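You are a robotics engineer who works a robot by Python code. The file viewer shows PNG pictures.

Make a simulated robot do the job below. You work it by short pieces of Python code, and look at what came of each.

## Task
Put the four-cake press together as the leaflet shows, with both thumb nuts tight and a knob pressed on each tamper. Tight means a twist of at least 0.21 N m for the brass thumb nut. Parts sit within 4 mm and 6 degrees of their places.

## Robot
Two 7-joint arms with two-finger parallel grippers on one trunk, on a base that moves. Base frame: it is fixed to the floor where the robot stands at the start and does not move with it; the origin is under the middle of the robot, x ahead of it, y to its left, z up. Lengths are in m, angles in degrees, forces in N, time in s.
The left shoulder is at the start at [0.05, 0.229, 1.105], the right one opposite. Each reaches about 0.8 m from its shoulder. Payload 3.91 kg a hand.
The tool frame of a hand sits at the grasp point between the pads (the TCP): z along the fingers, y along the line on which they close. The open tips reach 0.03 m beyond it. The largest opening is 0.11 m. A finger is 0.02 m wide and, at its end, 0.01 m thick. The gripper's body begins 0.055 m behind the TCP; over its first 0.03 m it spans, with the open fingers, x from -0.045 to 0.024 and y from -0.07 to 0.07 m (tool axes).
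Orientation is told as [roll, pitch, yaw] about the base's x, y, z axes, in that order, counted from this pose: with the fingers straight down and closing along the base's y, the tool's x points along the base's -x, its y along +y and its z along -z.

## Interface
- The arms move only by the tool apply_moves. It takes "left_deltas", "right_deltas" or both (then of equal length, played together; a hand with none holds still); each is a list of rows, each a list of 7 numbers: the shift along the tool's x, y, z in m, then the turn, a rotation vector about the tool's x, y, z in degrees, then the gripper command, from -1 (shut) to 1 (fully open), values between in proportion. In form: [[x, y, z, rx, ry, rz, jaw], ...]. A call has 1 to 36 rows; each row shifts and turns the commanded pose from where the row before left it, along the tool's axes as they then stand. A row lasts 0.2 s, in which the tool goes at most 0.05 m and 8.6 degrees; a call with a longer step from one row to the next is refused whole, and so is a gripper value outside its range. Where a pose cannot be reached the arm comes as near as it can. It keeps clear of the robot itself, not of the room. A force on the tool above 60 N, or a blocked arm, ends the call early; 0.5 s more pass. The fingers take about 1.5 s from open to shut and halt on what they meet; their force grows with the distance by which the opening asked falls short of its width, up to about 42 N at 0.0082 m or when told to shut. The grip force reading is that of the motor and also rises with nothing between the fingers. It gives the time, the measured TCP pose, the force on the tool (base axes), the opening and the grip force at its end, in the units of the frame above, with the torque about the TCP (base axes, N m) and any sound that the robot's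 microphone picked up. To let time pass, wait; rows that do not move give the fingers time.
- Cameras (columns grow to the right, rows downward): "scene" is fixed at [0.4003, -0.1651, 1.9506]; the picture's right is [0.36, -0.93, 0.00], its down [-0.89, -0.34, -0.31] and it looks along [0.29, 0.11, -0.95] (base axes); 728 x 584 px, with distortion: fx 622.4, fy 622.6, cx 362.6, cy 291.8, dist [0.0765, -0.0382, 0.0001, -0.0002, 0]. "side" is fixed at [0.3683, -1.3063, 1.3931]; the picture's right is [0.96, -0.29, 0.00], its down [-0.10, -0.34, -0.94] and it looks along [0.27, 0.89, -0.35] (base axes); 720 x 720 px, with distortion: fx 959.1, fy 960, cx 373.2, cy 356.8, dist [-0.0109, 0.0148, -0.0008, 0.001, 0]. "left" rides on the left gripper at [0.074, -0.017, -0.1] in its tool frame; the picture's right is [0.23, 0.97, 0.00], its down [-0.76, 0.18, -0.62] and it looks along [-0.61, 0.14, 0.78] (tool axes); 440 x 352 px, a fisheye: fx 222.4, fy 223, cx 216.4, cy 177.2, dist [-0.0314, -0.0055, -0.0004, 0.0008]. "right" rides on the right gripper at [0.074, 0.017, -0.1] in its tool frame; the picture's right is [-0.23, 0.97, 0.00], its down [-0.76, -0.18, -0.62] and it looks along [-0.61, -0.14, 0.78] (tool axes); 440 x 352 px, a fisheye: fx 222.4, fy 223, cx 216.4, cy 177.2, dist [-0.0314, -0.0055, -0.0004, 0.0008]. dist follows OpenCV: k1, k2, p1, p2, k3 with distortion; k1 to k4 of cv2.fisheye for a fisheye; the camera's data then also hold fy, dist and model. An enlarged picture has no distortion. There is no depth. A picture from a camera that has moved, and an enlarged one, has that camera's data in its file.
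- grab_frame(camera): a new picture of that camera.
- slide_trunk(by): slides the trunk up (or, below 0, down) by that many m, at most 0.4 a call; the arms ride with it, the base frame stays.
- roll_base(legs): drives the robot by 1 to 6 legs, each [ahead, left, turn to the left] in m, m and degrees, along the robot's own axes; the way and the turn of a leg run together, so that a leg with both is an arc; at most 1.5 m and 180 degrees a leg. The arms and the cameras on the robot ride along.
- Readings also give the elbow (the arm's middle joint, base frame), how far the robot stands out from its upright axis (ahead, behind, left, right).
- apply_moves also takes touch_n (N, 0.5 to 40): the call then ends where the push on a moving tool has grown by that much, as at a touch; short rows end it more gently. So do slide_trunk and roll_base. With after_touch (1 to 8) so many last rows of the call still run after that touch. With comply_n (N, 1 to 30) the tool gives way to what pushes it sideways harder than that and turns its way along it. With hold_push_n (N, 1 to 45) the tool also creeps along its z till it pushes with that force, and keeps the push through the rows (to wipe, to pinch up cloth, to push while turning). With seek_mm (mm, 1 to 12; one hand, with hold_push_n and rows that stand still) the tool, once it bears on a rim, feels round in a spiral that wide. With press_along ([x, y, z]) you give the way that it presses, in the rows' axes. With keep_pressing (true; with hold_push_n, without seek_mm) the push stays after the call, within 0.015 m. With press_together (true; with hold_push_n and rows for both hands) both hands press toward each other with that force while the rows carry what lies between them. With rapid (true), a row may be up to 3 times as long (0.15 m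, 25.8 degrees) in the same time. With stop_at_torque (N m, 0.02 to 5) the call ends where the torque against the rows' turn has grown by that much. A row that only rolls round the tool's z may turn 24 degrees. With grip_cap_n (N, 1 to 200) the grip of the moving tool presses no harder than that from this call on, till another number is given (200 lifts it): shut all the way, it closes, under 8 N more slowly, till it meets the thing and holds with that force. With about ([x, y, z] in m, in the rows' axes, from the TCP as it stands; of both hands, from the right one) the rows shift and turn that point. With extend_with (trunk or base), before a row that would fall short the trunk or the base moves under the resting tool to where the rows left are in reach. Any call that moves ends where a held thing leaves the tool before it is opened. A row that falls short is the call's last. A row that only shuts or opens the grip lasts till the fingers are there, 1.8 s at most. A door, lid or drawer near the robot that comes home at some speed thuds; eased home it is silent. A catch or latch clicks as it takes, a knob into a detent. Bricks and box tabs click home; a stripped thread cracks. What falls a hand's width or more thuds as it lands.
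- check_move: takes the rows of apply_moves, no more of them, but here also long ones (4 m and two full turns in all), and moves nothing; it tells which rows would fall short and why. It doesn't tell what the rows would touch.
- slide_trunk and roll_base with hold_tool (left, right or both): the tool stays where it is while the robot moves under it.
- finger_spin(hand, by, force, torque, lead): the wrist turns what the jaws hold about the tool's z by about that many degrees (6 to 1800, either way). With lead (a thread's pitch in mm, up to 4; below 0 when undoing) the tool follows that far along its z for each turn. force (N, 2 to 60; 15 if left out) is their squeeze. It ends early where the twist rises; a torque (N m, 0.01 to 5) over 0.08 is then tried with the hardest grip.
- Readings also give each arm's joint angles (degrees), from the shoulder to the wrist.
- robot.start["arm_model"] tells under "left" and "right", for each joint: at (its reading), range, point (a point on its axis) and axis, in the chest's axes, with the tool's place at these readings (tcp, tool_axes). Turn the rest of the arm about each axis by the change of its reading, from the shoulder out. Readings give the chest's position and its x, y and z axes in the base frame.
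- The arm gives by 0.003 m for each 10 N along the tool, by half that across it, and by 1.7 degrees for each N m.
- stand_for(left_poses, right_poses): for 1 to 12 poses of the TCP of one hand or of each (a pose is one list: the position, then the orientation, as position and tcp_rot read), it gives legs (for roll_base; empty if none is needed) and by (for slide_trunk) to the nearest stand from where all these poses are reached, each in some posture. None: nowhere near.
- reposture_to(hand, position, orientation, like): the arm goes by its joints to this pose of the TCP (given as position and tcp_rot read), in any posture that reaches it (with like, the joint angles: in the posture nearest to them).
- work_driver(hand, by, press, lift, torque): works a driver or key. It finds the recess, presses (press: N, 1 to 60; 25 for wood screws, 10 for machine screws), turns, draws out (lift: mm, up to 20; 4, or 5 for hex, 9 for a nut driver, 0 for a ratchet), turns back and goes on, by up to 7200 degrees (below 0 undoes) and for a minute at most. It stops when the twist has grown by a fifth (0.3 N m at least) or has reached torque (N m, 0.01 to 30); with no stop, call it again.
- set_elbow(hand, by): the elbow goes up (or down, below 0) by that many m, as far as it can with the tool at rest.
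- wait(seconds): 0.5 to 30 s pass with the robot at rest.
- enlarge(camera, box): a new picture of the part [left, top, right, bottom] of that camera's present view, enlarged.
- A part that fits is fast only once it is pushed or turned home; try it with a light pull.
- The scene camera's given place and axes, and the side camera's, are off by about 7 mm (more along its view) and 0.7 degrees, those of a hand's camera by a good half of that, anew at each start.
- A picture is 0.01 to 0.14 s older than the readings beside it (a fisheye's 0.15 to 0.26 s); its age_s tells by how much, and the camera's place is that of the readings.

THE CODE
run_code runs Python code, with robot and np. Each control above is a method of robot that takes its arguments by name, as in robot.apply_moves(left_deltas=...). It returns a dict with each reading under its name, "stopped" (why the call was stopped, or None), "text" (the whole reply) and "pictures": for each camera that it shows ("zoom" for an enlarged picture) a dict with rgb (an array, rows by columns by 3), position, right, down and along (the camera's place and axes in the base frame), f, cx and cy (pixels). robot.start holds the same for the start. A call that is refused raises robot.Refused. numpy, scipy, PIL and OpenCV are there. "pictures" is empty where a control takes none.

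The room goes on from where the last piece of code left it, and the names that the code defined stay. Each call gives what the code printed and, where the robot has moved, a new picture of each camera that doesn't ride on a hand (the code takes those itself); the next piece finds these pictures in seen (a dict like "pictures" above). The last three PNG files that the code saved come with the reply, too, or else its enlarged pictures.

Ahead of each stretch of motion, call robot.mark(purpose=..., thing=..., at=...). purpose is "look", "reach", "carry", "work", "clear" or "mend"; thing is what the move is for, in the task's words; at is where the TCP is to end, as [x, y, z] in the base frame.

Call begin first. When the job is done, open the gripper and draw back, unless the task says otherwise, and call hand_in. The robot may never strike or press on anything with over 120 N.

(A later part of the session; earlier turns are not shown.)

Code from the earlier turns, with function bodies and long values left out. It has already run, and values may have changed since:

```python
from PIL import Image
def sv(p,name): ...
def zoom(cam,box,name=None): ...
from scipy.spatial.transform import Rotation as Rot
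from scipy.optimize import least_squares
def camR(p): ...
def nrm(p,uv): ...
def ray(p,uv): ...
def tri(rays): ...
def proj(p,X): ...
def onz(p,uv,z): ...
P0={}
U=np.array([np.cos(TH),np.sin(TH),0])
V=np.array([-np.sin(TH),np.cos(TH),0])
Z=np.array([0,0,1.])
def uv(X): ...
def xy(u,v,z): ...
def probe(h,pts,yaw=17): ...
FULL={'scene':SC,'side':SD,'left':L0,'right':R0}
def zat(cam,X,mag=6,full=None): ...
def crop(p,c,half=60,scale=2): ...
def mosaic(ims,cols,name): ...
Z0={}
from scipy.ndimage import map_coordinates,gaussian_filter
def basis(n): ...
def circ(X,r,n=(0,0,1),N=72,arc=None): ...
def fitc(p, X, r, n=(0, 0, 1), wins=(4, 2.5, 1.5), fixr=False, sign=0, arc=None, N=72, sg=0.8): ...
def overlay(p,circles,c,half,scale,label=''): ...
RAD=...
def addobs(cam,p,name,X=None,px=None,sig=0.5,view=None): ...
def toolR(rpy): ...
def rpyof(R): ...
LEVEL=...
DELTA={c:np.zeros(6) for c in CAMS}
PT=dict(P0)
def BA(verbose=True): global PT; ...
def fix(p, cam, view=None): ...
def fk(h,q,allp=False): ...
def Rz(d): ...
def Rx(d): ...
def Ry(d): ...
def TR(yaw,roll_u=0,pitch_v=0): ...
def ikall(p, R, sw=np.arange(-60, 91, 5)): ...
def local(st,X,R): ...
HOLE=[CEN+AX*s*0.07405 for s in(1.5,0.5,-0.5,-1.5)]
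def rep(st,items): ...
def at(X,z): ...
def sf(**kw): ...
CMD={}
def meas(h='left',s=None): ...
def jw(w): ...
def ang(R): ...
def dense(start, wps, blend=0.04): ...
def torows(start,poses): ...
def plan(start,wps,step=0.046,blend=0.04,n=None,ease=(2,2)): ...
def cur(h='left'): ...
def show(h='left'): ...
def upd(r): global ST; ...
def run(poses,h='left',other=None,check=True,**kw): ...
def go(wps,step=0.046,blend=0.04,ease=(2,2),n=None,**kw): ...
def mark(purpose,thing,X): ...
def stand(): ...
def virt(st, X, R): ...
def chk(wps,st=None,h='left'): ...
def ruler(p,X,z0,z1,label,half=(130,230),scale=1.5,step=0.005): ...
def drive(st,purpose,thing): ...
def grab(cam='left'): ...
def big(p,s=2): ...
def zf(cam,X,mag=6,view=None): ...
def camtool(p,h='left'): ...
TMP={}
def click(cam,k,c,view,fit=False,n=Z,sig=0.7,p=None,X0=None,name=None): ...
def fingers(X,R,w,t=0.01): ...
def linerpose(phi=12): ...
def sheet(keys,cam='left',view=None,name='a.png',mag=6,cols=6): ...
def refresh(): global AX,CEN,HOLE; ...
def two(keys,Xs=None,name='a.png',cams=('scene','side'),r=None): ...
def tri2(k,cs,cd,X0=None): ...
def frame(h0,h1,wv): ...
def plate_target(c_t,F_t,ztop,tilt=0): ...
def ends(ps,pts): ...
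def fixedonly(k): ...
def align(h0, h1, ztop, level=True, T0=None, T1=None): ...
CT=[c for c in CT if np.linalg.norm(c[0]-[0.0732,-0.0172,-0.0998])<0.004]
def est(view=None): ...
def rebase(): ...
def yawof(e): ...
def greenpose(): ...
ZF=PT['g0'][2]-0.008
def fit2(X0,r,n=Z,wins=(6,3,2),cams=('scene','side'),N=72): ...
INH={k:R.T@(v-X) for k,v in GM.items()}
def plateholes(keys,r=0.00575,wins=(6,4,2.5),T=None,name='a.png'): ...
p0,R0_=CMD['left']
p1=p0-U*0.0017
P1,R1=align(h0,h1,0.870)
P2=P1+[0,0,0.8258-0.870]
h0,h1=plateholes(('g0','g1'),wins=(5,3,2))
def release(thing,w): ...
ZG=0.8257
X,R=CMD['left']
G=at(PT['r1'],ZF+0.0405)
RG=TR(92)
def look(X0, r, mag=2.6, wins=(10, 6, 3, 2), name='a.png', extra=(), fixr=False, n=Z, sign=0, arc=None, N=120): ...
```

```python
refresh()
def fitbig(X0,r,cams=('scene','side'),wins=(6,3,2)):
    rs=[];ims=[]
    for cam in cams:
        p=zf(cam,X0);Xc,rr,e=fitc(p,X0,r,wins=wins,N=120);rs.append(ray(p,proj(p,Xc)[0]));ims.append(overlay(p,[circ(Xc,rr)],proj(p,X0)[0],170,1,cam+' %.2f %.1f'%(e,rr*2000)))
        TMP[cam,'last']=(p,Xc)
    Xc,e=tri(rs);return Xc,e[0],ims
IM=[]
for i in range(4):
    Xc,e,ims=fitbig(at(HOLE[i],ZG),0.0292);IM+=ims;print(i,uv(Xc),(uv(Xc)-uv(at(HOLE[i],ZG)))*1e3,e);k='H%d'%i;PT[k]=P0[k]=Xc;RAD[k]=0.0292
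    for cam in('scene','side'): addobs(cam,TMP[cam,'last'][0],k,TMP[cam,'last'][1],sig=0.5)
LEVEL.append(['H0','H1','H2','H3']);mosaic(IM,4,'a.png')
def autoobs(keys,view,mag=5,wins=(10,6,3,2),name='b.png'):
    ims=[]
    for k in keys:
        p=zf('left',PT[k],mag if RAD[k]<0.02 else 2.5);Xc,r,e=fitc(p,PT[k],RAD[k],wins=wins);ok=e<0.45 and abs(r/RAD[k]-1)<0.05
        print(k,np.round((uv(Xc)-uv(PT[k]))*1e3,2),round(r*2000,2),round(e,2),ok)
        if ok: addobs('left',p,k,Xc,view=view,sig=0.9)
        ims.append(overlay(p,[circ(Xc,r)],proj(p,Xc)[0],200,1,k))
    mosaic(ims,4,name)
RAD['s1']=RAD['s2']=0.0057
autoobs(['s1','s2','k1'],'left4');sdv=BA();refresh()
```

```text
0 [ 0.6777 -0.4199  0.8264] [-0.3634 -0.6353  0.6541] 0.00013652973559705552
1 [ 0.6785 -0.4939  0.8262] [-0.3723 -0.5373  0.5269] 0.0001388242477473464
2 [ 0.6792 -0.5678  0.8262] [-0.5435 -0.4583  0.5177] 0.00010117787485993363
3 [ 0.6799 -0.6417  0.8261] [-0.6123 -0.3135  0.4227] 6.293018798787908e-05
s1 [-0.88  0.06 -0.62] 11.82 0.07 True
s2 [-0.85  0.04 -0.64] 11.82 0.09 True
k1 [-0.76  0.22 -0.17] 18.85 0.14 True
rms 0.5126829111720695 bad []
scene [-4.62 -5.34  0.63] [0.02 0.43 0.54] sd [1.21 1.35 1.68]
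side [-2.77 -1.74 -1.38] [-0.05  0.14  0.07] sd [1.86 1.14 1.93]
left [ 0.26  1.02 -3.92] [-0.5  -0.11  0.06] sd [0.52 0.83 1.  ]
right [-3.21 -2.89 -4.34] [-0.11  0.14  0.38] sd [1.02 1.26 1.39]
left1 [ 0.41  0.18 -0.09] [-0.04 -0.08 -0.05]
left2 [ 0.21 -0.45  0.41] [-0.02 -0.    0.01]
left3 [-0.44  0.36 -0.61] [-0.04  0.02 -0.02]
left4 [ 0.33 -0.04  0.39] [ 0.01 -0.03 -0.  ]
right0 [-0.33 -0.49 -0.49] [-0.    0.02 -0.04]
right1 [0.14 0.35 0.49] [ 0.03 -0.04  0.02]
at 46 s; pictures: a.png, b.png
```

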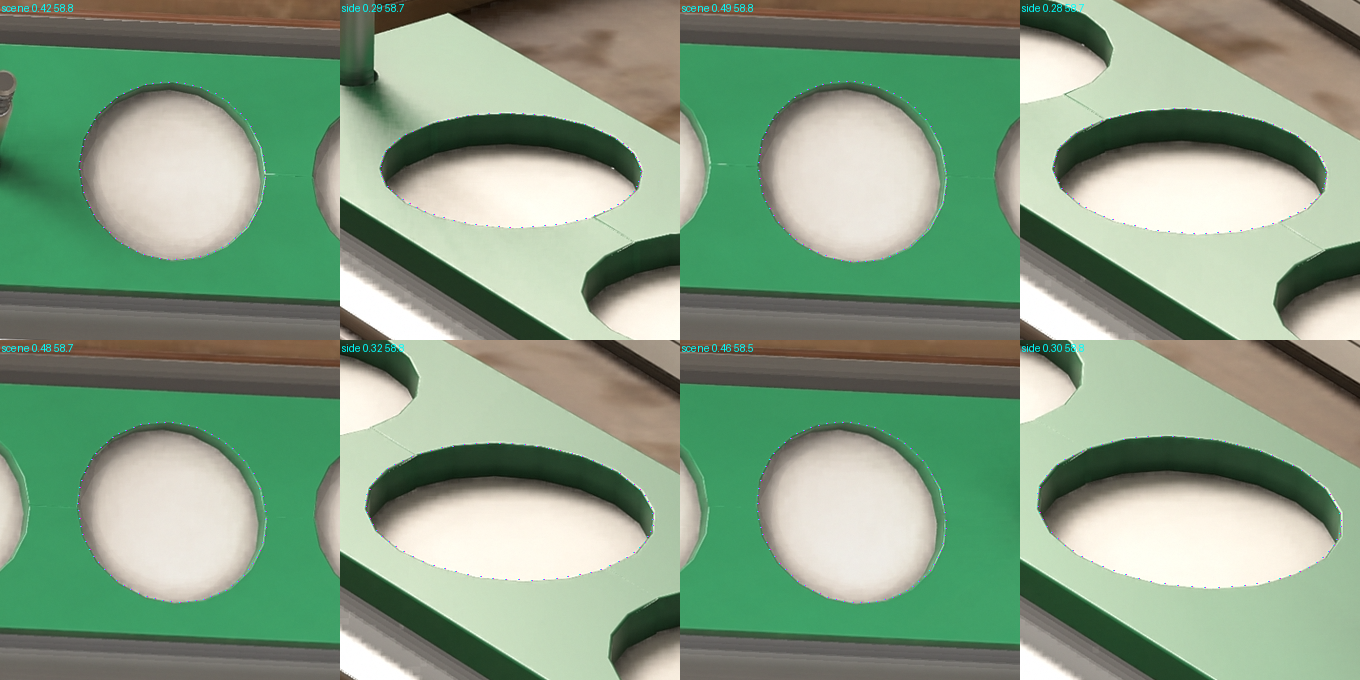

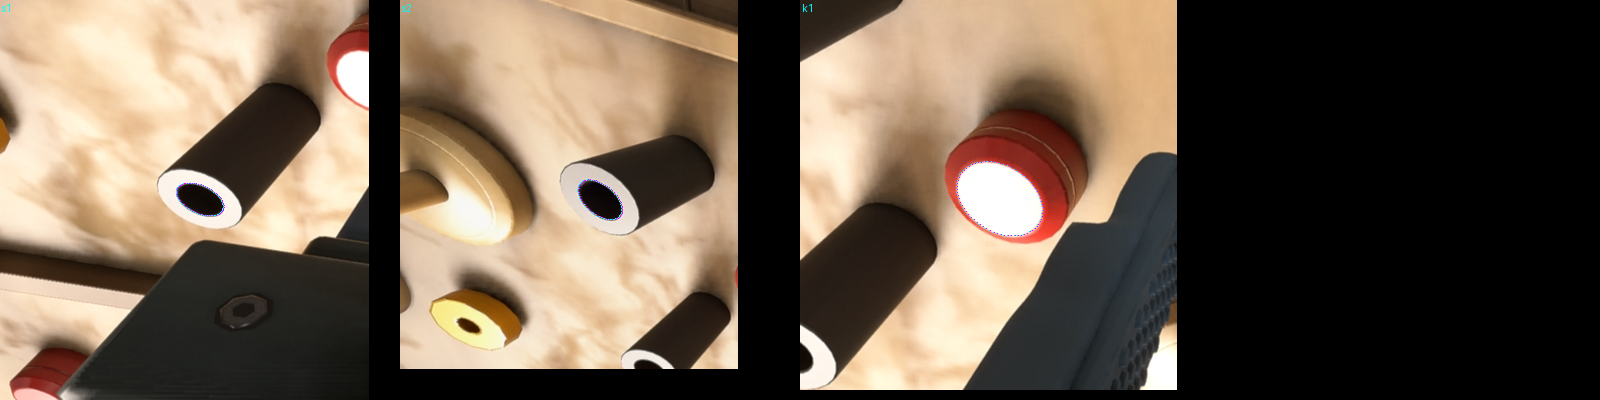

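```python
def camT():
    t=np.mean([c[0] for c in CT]+[np.array([0.0732,-0.0172,-0.0998])]*3,0);Rt=Rot.from_matrix([c[1] for c in CT]+[Rot.from_rotvec([-32.54,-25.73,73.72],degrees=True).as_matrix()]*2).mean().as_matrix()
    d=DELTA['left'];return t+Rt@d[:3],Rt@Rot.from_rotvec(d[3:]).as_matrix()
def onhand(p):
    X,R=est();t,Rt=camT();q=dict(p);q['pos0']=np.array(p['position'],float);q['R0']=camR(p);q['position']=X+R@t;q['right'],q['down'],q['along']=(R@Rt).T;return q
def zf(cam,X,mag=6,view=None):
    if cam=='left':
        est();return onhand(zat(cam,X,mag,full=onhand(FULL['left'])))
    return fix(zat(cam,X,mag,full=fix(FULL[cam],cam)),cam)
ZF=PT['g0'][2]-0.008;ZG=PT['H0'][2];ZL=ZG-0.008;print(ZF,ZG,camT()[0])
def grasp(G,RG,w_open,force,step=0.018):
    rebase();ps=plan(cur(),[(G,RG,jw(w_open))],step=step,ease=(1,2));run(ps+[(G,RG,-1)],grip_cap_n=force)
Xo=look(at(PT['r1'],ZF+0.0238),0.0263,name=None)
G=at(Xo,ZF+0.0405);grasp(G,RG,0.066,18)
X,R=est();Xh=look(at(X,ZF+0.0238),0.0263,wins=(8,4,2));INH={'top':R.T@(Xh-X),'ax':R.T@Z};print(INH)
```

```text
0.7880955549095314 0.8262454464944343 [ 0.0753 -0.0167 -0.1038]
look: off mm [0.74 1.53 0.  ] dia 52.67 fit 0.14
t 48.1 stop: None | uvz [ 0.5722 -0.1997  0.8271] err mm [-0.2 -0.7 -1.5] deg [0.3  0.01 0.2 ] F [-0.6  0.2 -0.8] T [ 0.02 -0.02  0.01] w 0.0562 14.7 q [70.7, 95.4, -92.1, 134.7, -104.2, 73.9, -20.5] elb [0.44 0.06 1.11]
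    {"left joints allow a turn about the tool's z of": [150.0, -190.0]}
look: off mm [0.37 1.52 0.  ] dia 53.54 fit 0.11
{'top': array([-0.0014, -0.0004,  0.0151]), 'ax': array([-0.0044,  0.0004, -1.    ])}
at 48 s; pictures: scene, side, a.png
```

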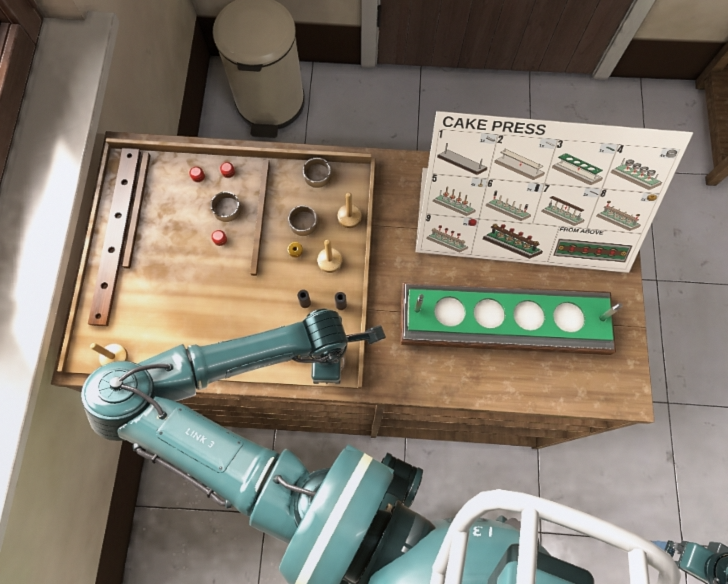

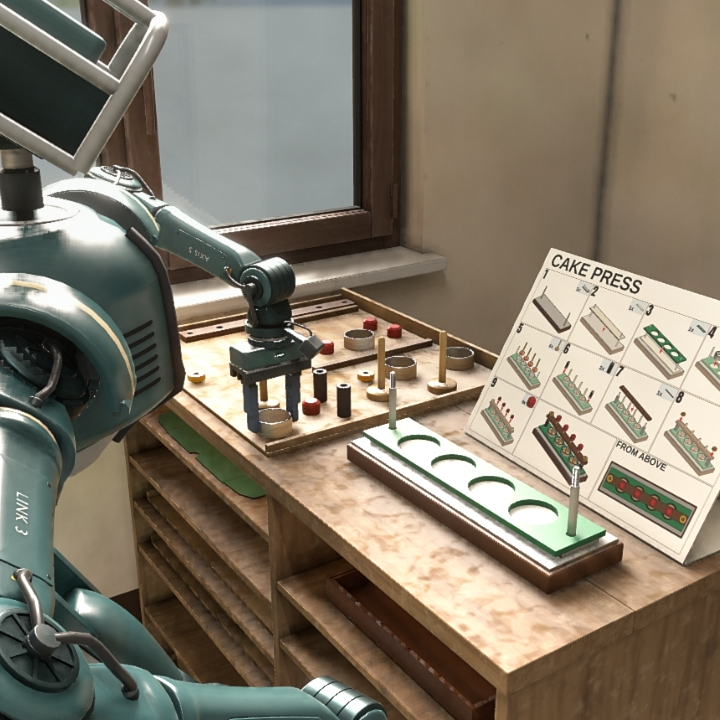

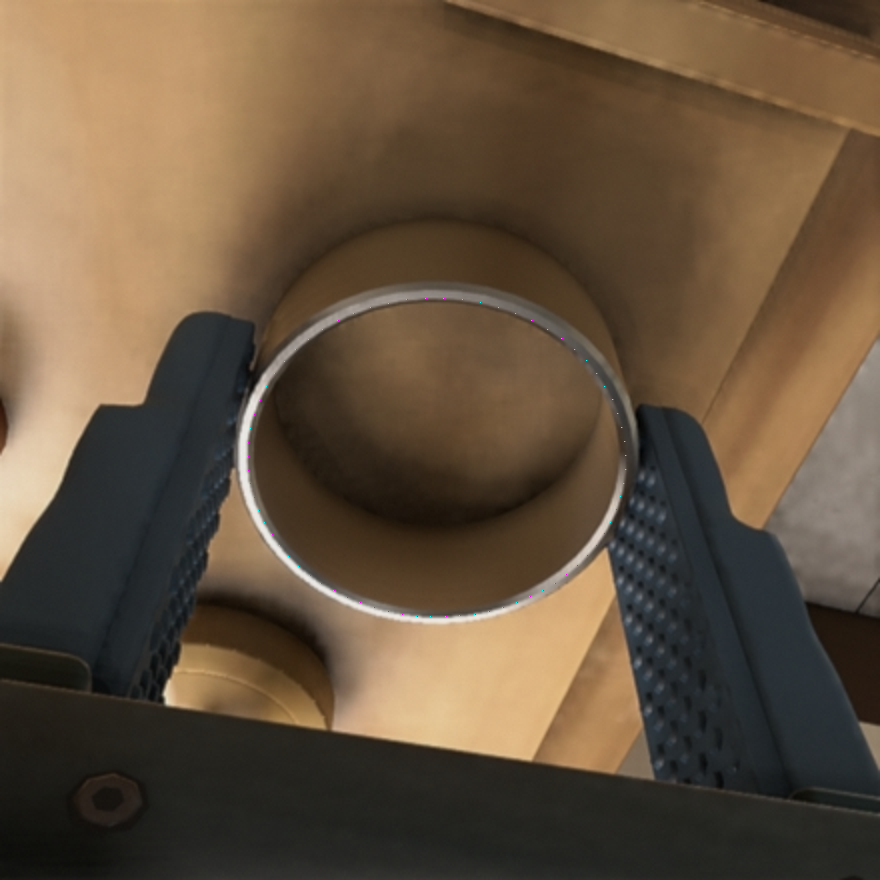

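```python
def upright(yaw):
    R=TR(yaw);a_=R@INH['ax'];return Rot.from_rotvec(np.cross(a_,Z)).as_matrix()@R
def placepose(T,ztop,yaw):
    R=upright(yaw);return at(T,ztop)-R@INH['top'],R
rebase();X,R=CMD['left'];Ph,Rh=placepose(PT['H3'],ZG+0.029,91)
mark('carry','first ring',Ph-[0,0,0.013])
go([(at(X,0.885),R,-1),(xy(0.60,-0.38,0.895),Rh,-1),(at(Ph,0.90),Rh,-1),(Ph,Rh,-1)],blend=[0.03,0.09,0.015],ease=(2,3))
def ringcheck(T,name='a.png'):
    X,R=est();top=X+R@INH['top'];Xh=look(top,0.0265,wins=(5,3,2),name=None)
    p=zf('left',at(T,ZG),2.4);ims=[overlay(p,[circ(at(T,ZG),0.0293),circ(Xh,0.0265)],(220,220),220,2)]
    rs=[]
    for cam in('scene','side'):
        p=zf(cam,top);Xc,rr,e=fitc(p,top,0.0265,wins=(6,3,2),N=120);rs.append(ray(p,proj(p,Xc)[0]));print(cam,np.round((uv(onz(p,proj(p,Xc)[0],top[2]))-uv(T))*1e3,2),round(rr*2000,1),round(e,2))
        ims.append(overlay(p,[circ(Xc,rr),circ(at(T,ZG),0.0293)],proj(p,top)[0],220,1))
    Xt,e=tri(rs);print('ring - hole: hand',np.round((uv(Xh)-uv(T))*1e3,2),'fixed',np.round((uv(Xt)-uv(T))*1e3,2),round(e[0]*1e3,2))
    M=Image.new('RGB',(1320,880));M.paste(ims[0],(0,0));M.paste(ims[1],(880,0));M.paste(ims[2],(880,440));M.save(name);return Xh,Xt
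Xh,Xt=ringcheck(PT['H3'])
```

```text
t 51.5 stop: None | uvz [ 0.6801 -0.6418  0.8711] err mm [0.8 1.6 0.7] deg [-0.25  0.17  0.3 ] F [ 0.4 -0.1 -0.8] T [-0.01 -0.02 -0.03] w 0.0562 15.3 q [84.9, 5.8, -89.0, 58.3, -94.4, 87.7, -10.4] elb [ 0.6  -0.35  1.07]
    {"left joints allow a turn about the tool's z of": [160.0, -180.0]}
look: off mm [-0.01  0.22  0.  ] dia 53.18 fit 0.39
scene [ 0.22  2.85 29.98] 51.3 0.52
side [-0.    0.66 29.98] 53.8 0.28
ring - hole: hand [-0.23  2.   29.98] fixed [ 0.98  2.19 28.81] 0.43
at 51 s; pictures: scene, side, a.png
```

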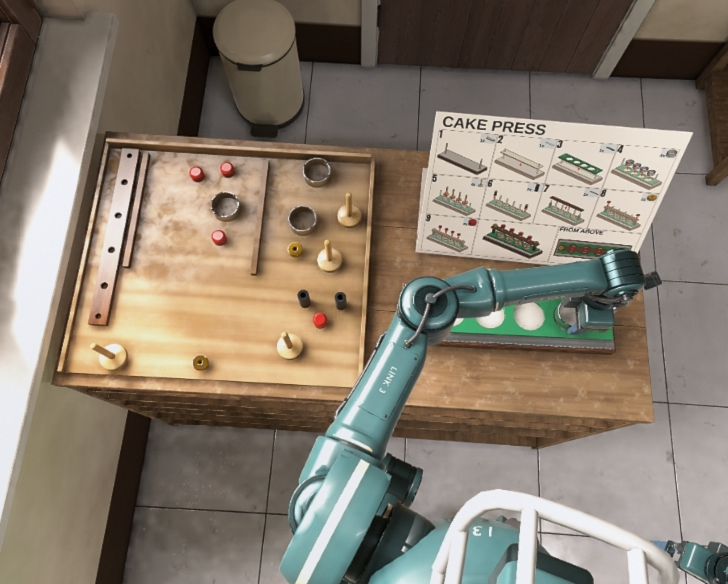

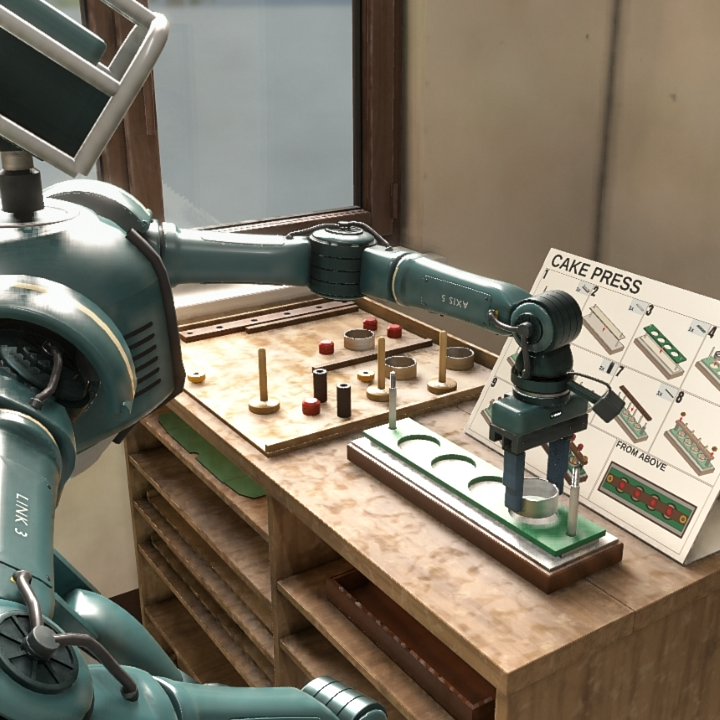

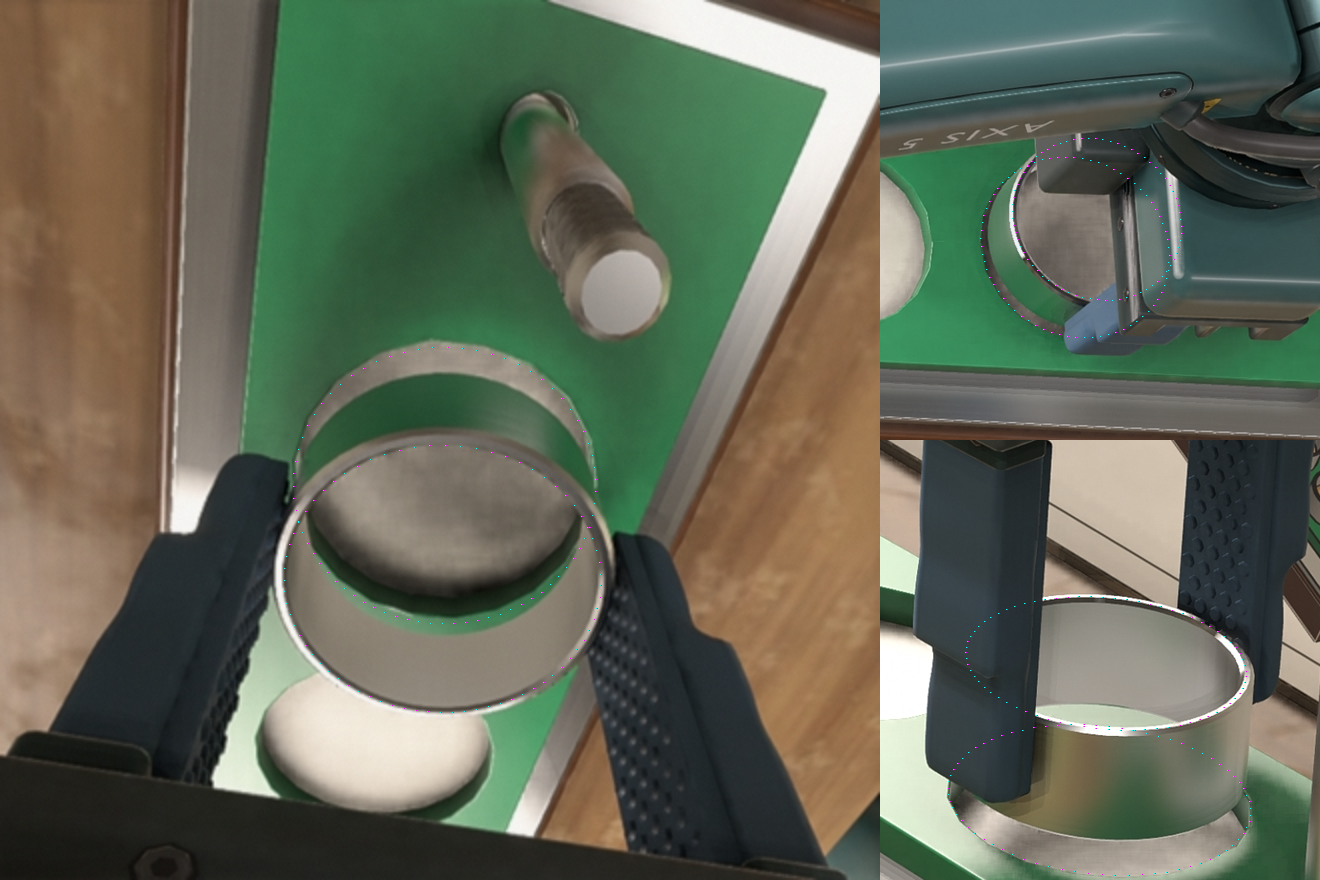

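```python
RAD['pR']=RAD['pL']=0.0029
autoobs(['pR','H2'],'left5',mag=4,wins=(14,8,4,2))
def setdown(d_xy,dz,pre=0.002,step=0.005,**kw):
    rebase();p0,R0_=CMD['left'];p1=p0+at(d_xy,0)+[0,0,-pre];p2=p0+at(d_xy,dz)
    return run([(p1,R0_,-1)]+plan((p1,R0_,-1),[(p2,R0_,-1)],step=step,ease=(0,1)),**kw)
setdown(PT['H3']-(0.7*Xh+0.3*Xt),ZL+0.024-Xh[2]+0.0003)
Xh,Xt=ringcheck(PT['H3'])
```

```text
pR [ 0.35 -0.55 -0.21] 5.8 0.14 True
H2 [ 0.72 -1.14 -1.23] 58.07 0.36 True
t 52.5 stop: None | uvz [ 0.6792 -0.6435  0.8599] err mm [0.2 0.1 2.2] deg [ 0.04  0.19 -0.04] F [-1.3  3.6  3.9] T [ 0.04  0.08 -0.01] w 0.0562 15.4 q [83.9, 5.1, -89.4, 56.7, -94.8, 86.8, -11.3] elb [ 0.6  -0.36  1.07]
    {"left joints allow a turn about the tool's z of": [160.0, -180.0]}
look: off mm [0.43 0.02 0.  ] dia 52.23 fit 0.8
scene [ 1.01  2.68 18.98] 53.4 0.36
side [ 1.34 -0.27 18.98] 51.8 0.46
ring - hole: hand [ 0.98 -0.38 18.98] fixed [ 2.23  1.66 17.46] 0.83
at 52 s; pictures: scene, side, b.png, a.png
```

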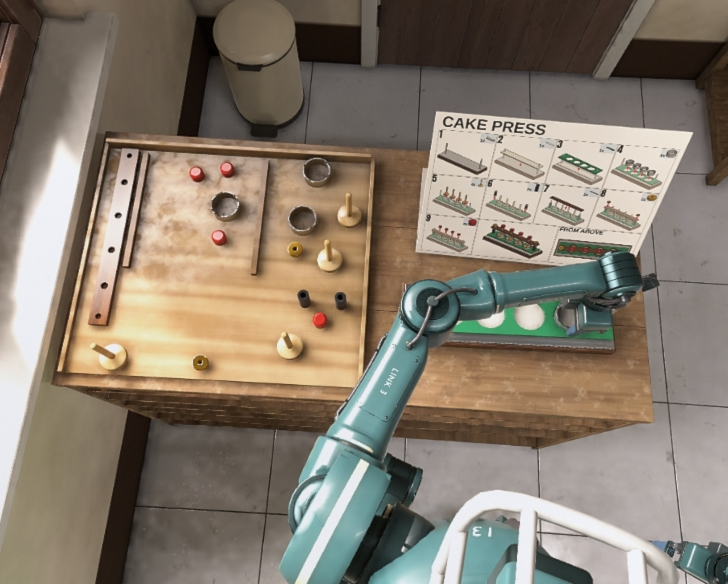

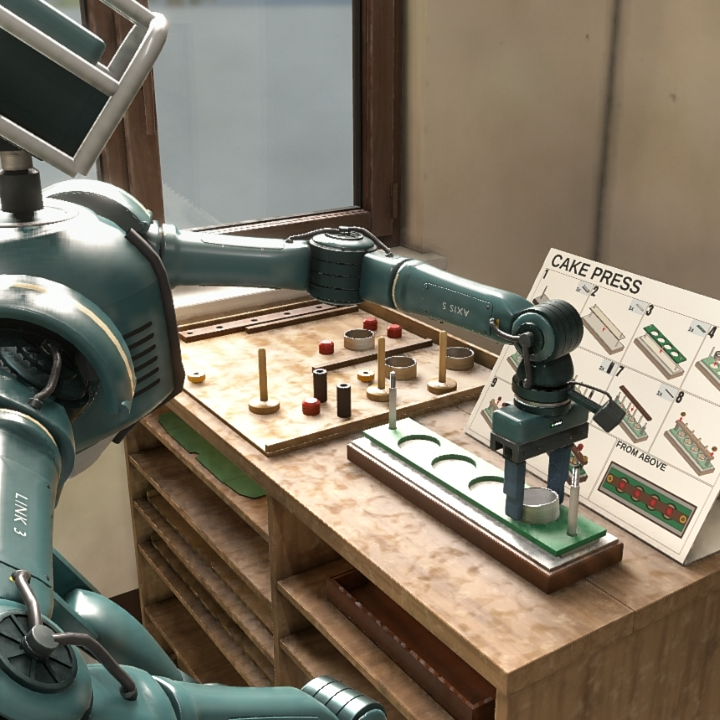

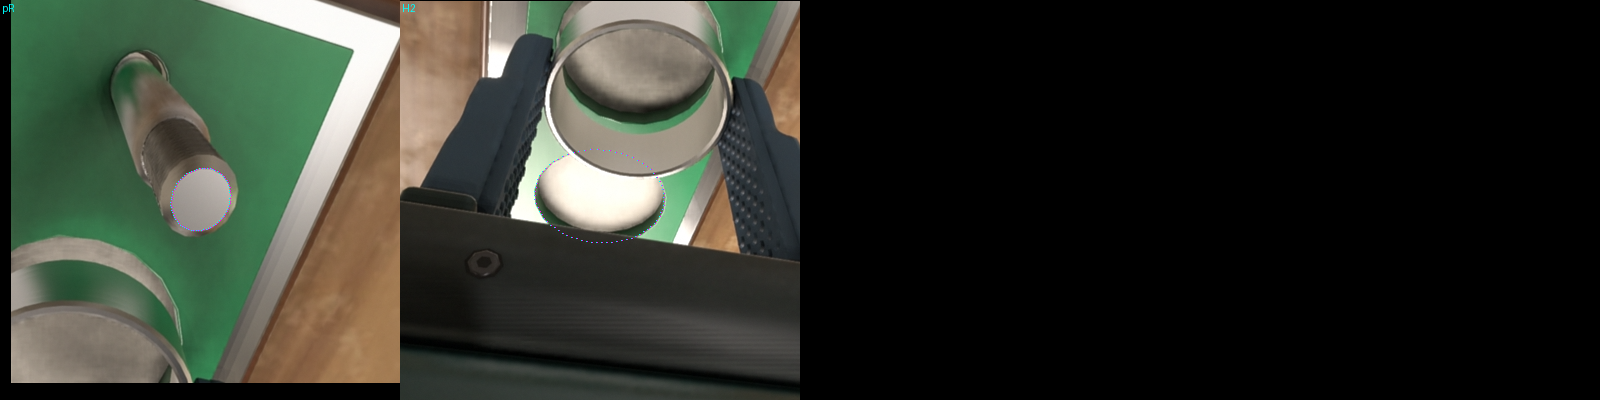

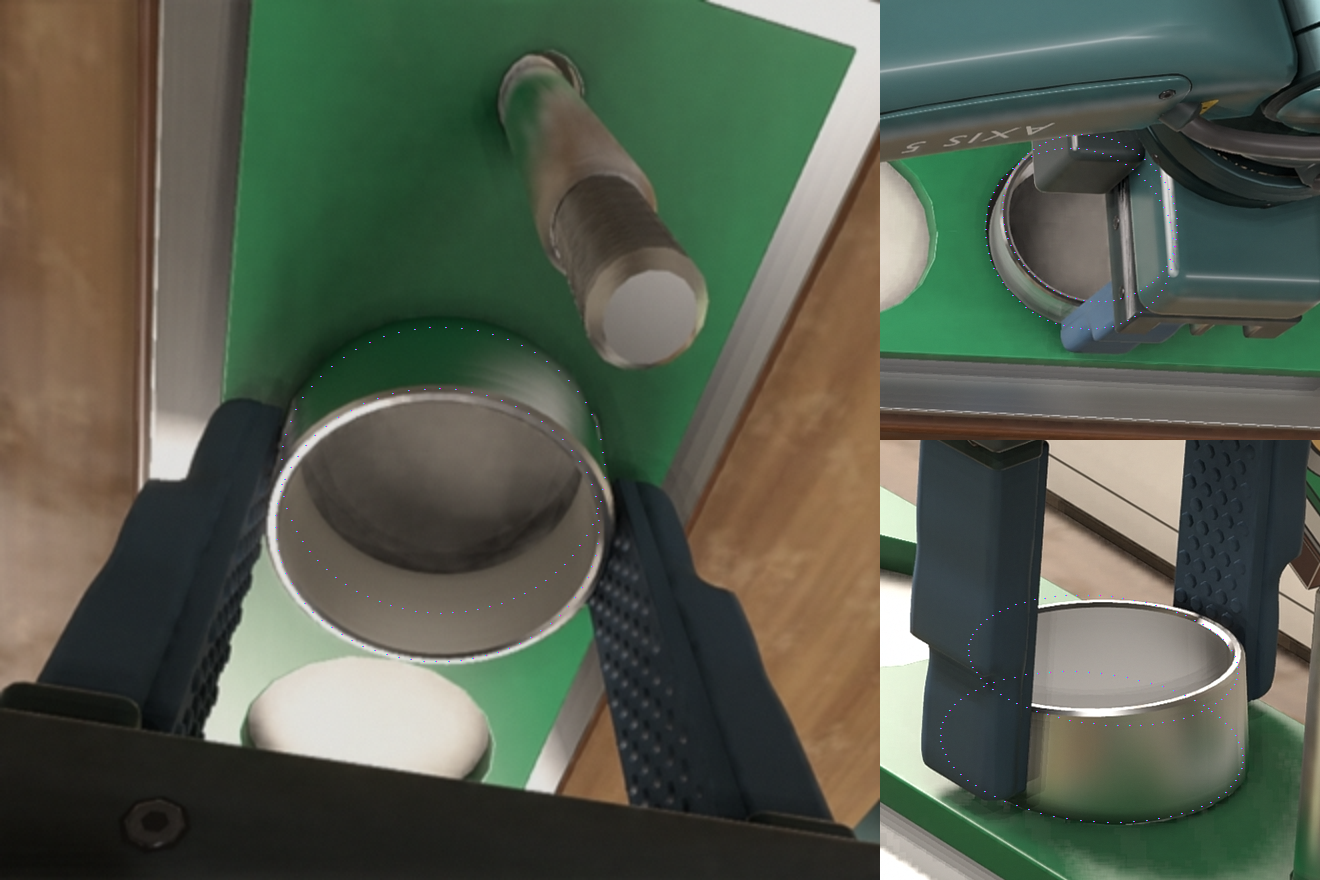

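```python
def edgepts(p,C,w,closed=True,sg=0.8):
    if '_g' not in p: p['_g']=np.stack([gaussian_filter(p['rgb'][...,i].astype(float),sg) for i in range(3)])
    G=p['_g'];q=proj(p,C);t=np.roll(q,-1,0)-np.roll(q,1,0);nn=np.c_[t[:,1],-t[:,0]];nn/=np.linalg.norm(nn,axis=1)[:,None]
    s=np.arange(-w,w+.01,0.25);pts=q[:,None]+s[None,:,None]*nn[:,None]
    pr=sum(map_coordinates(g,[pts[...,1],pts[...,0]],order=1,mode='nearest') for g in G)/3
    rid=-gaussian_filter(pr,(0,6),order=(0,2),mode='nearest');j=rid.argmax(1)
    return q+s[j][:,None]*nn,nn,rid.max(1)
def ringfit(X0,n0=Z,cams=('left','side'),r=0.027,wins=(14,8,5,3),name='a.png'):
    # the bright rim of a ring in several cameras, with a free tilt
    ps=[zf(c,X0,2.4 if c=='left' else 6) for c in cams];X=np.array(X0);n=np.array(n0,float)
    for w in wins:
        E=[edgepts(p,circ(X,r,n,120),w) for p in ps]
        def res(x):
            C=circ(X+x[:3]*1e-3,r+x[5]*1e-3,n+[x[3]*.02,x[4]*.02,0],120)
            return np.concatenate([np.minimum(m/np.percentile(m,70),1).clip(0)*((proj(p,C)-e)*nn).sum(1) for p,(e,nn,m) in zip(ps,E)]+[[x[5]*20]])
        x=least_squares(res,np.zeros(6),loss='cauchy',f_scale=0.7).x;X=X+x[:3]*1e-3;n=n+[x[3]*.02,x[4]*.02,0];n/=np.linalg.norm(n)
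    if name: mosaic([overlay(p,[circ(X,r,n)],proj(p,X)[0],220,2) for p in ps],len(ps),name)
    return X,n
Xr,nr=ringfit(Xh,Z+0.1*V)
print((uv(Xr)-uv(PT['H3']))*1e3,np.degrees(np.arcsin(uv(nr)[:2])),'bottom',(uv(Xr-nr*0.024)-uv(PT['H3']))*1e3)
Xc,e,ims=fitbig(PT['H1'],0.0292,cams=('side','side'));
```

```text
[ 1.2373  0.5796 19.4503] [1.6181 4.5872] bottom [ 0.5596 -1.3399 -4.4632]
at 52 s; pictures: a.png
```

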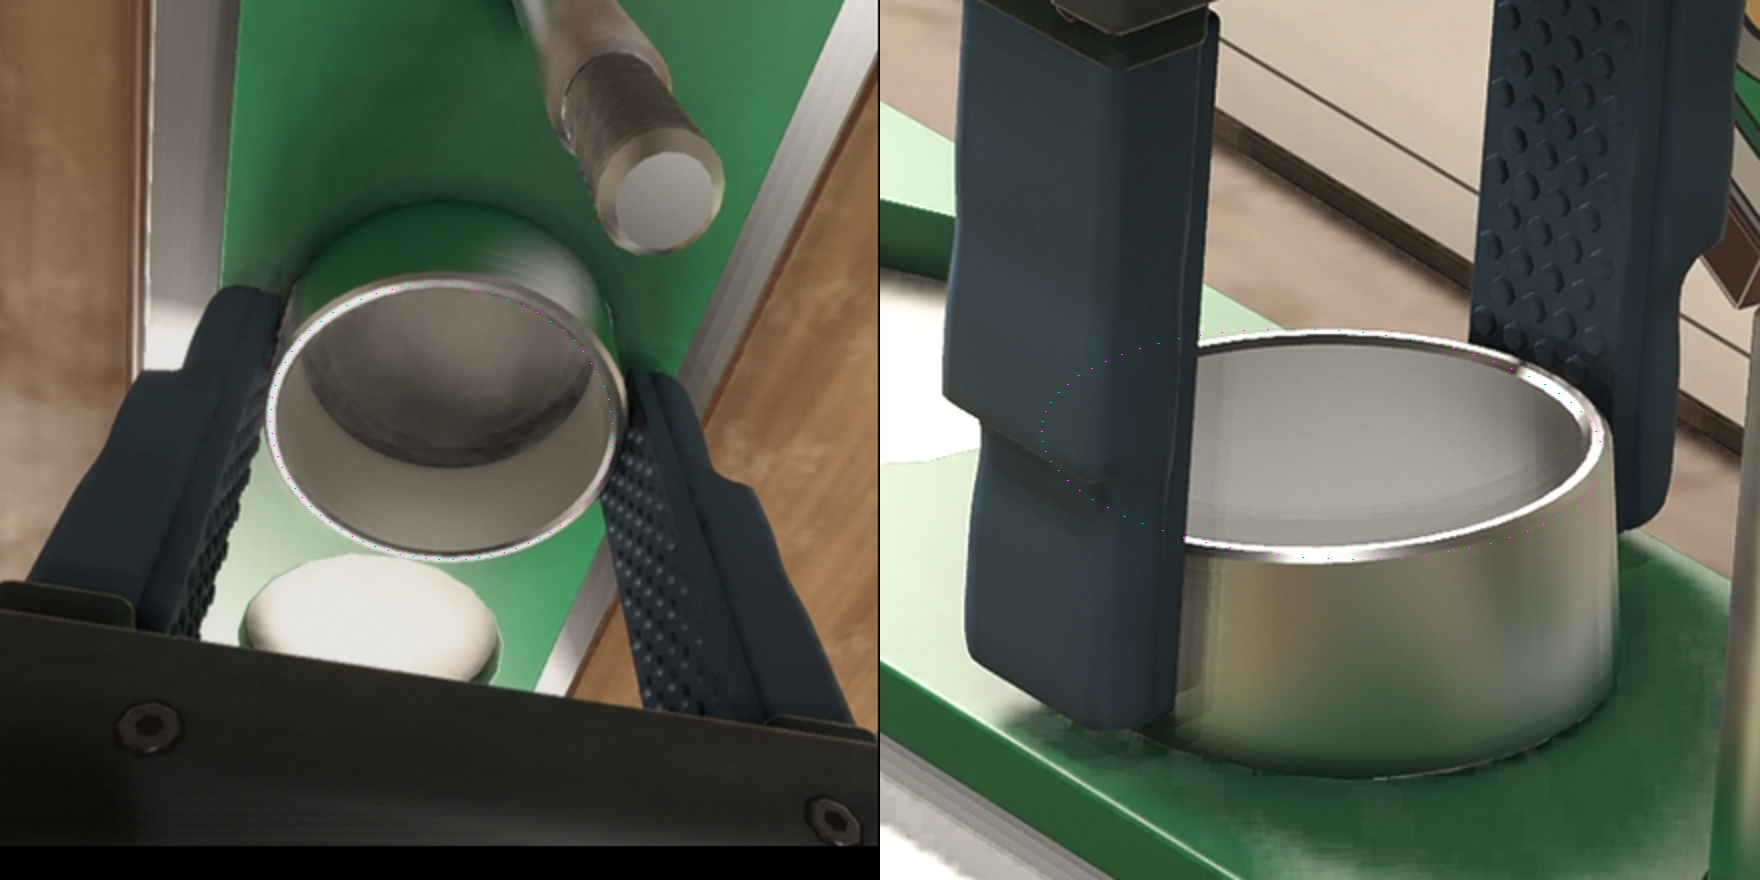

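```python
setdown(V*0.0017-U*0.0004,-0.0026,pre=0.0,step=0.0015)
X,R=est();Xr,nr=ringfit(X+R@INH['top'],Z+0.03*V)
print((uv(Xr)-uv(PT['H3']))*1e3,np.degrees(np.arcsin(uv(nr)[:2])))
```

```text
t 53.5 stop: None | uvz [ 0.6791 -0.6435  0.8598] err mm [-0.4 -1.5  2.2] deg [ 0.1  -0.25 -0.06] F [-0.   1.4  9.1] T [ 0.01  0.07 -0.04] w 0.0559 16.6 q [83.8, 5.1, -89.5, 56.8, -94.9, 86.7, -11.3] elb [ 0.6  -0.36  1.07]
    {"left joints allow a turn about the tool's z of": [160.0, -180.0]}
[ 0.3641  1.2408 19.8084] [-0.0504  7.8658]
at 54 s; pictures: scene, side, a.png
```

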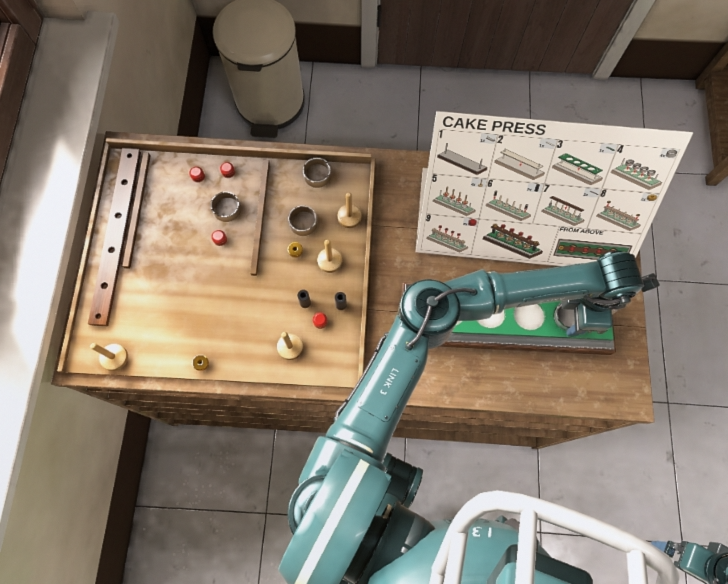

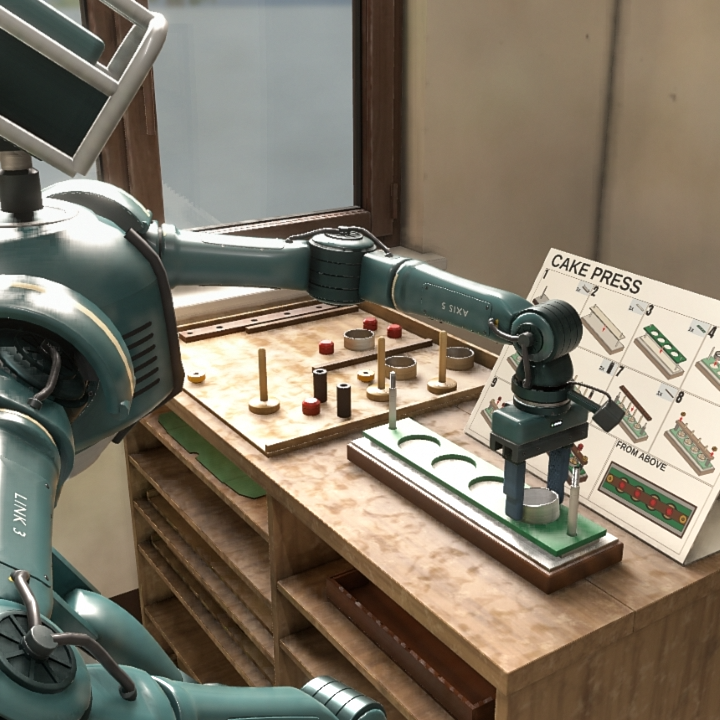

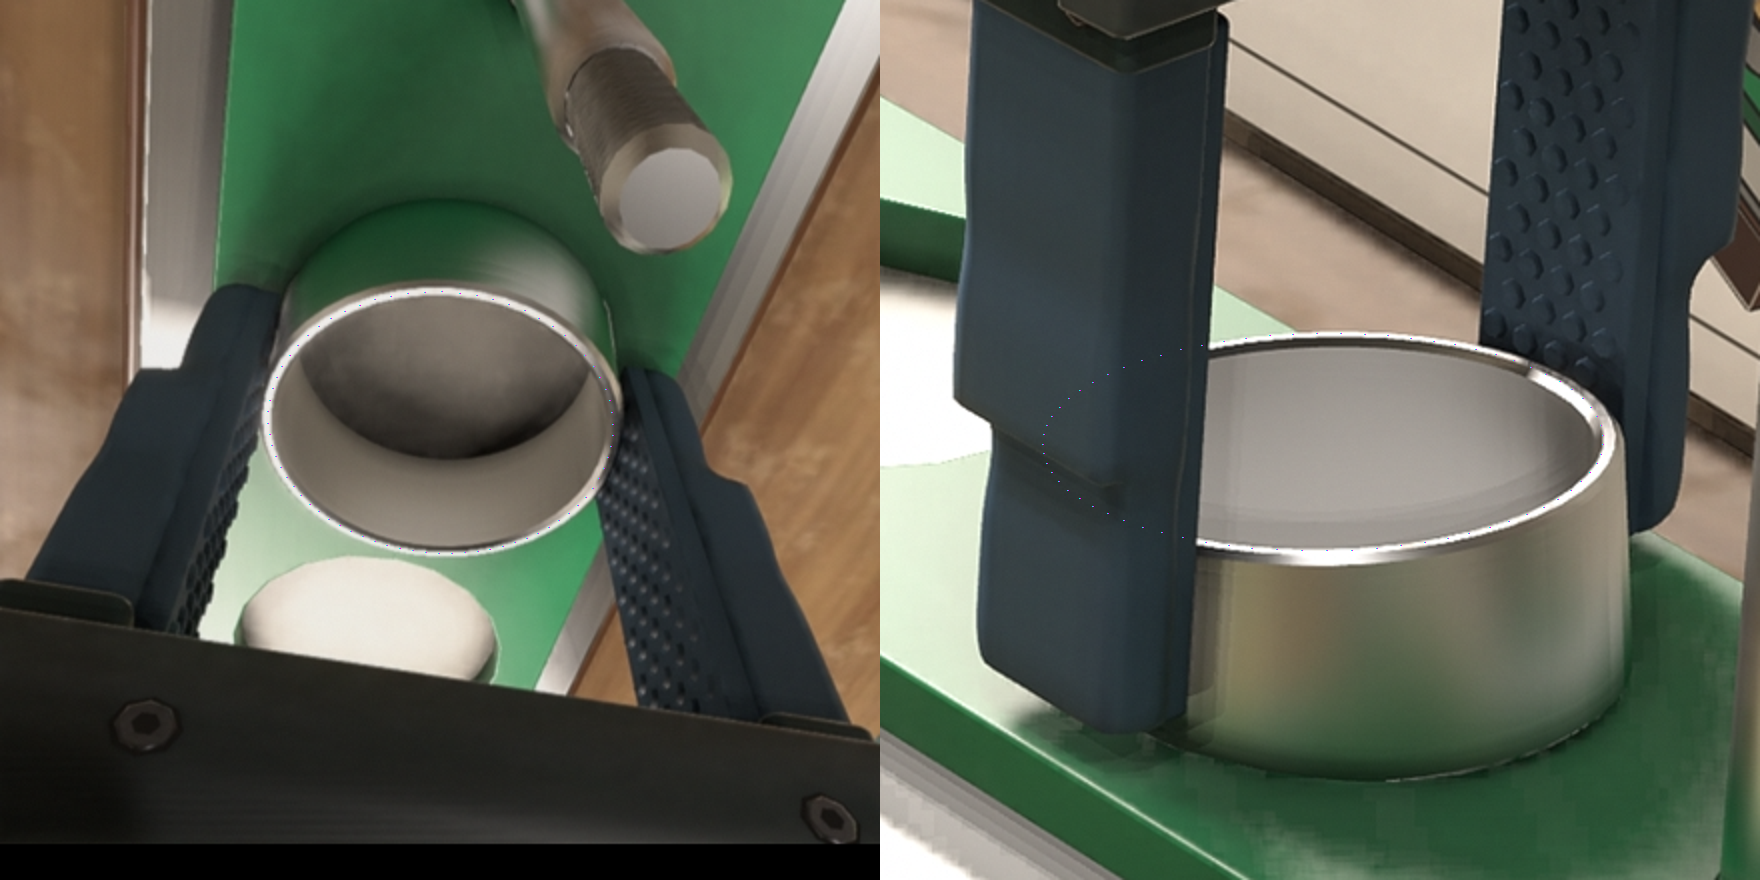

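```python
rebase();p0,R0_=CMD['left'];b0=Xr-nr*0.024
Q=Rot.from_rotvec(np.cross(nr,Z)/np.linalg.norm(np.cross(nr,Z))*np.arccos(nr[2]))
mark('mend','first ring',p0-[0,0,0.003])
def st_(f,b): q=Rot.from_rotvec(Q.as_rotvec()*f).as_matrix();return (b+q@(p0-b0),q@R0_,-1)
T=PT['H3']+V*0.0003
run([st_(0,b0+[0,0,0.0012]),st_(0.1,at(T,b0[2]+0.0015)),st_(0.4,at(T,b0[2]+0.0005)),st_(0.7,at(T,b0[2]-0.001)),st_(0.95,at(T,ZL+0.0014))])
X,R=est();Xr,nr=ringfit(at(T,ZL+0.0255),Z)
print((uv(Xr)-uv(PT['H3']))*1e3,np.degrees(np.arcsin(uv(nr)[:2])))
```

```text
t 54.8 stop: None | uvz [ 0.6786 -0.6451  0.8574] err mm [-0.4  0.3  0.3] deg [-0.03 -0.04 -0.05] F [-0.   1.3  8.9] T [ 0.02 -0.01  0.02] w 0.0555 15.8 q [84.5, -1.7, -91.8, 46.7, -94.7, 92.4, -14.6] elb [ 0.58 -0.39  1.08]
    {"left joints allow a turn about the tool's z of": [150.0, -190.0]}
[ 0.1921  1.5662 16.9352] [ 0.9169 -2.8658]
at 55 s; pictures: scene, side, a.png
```

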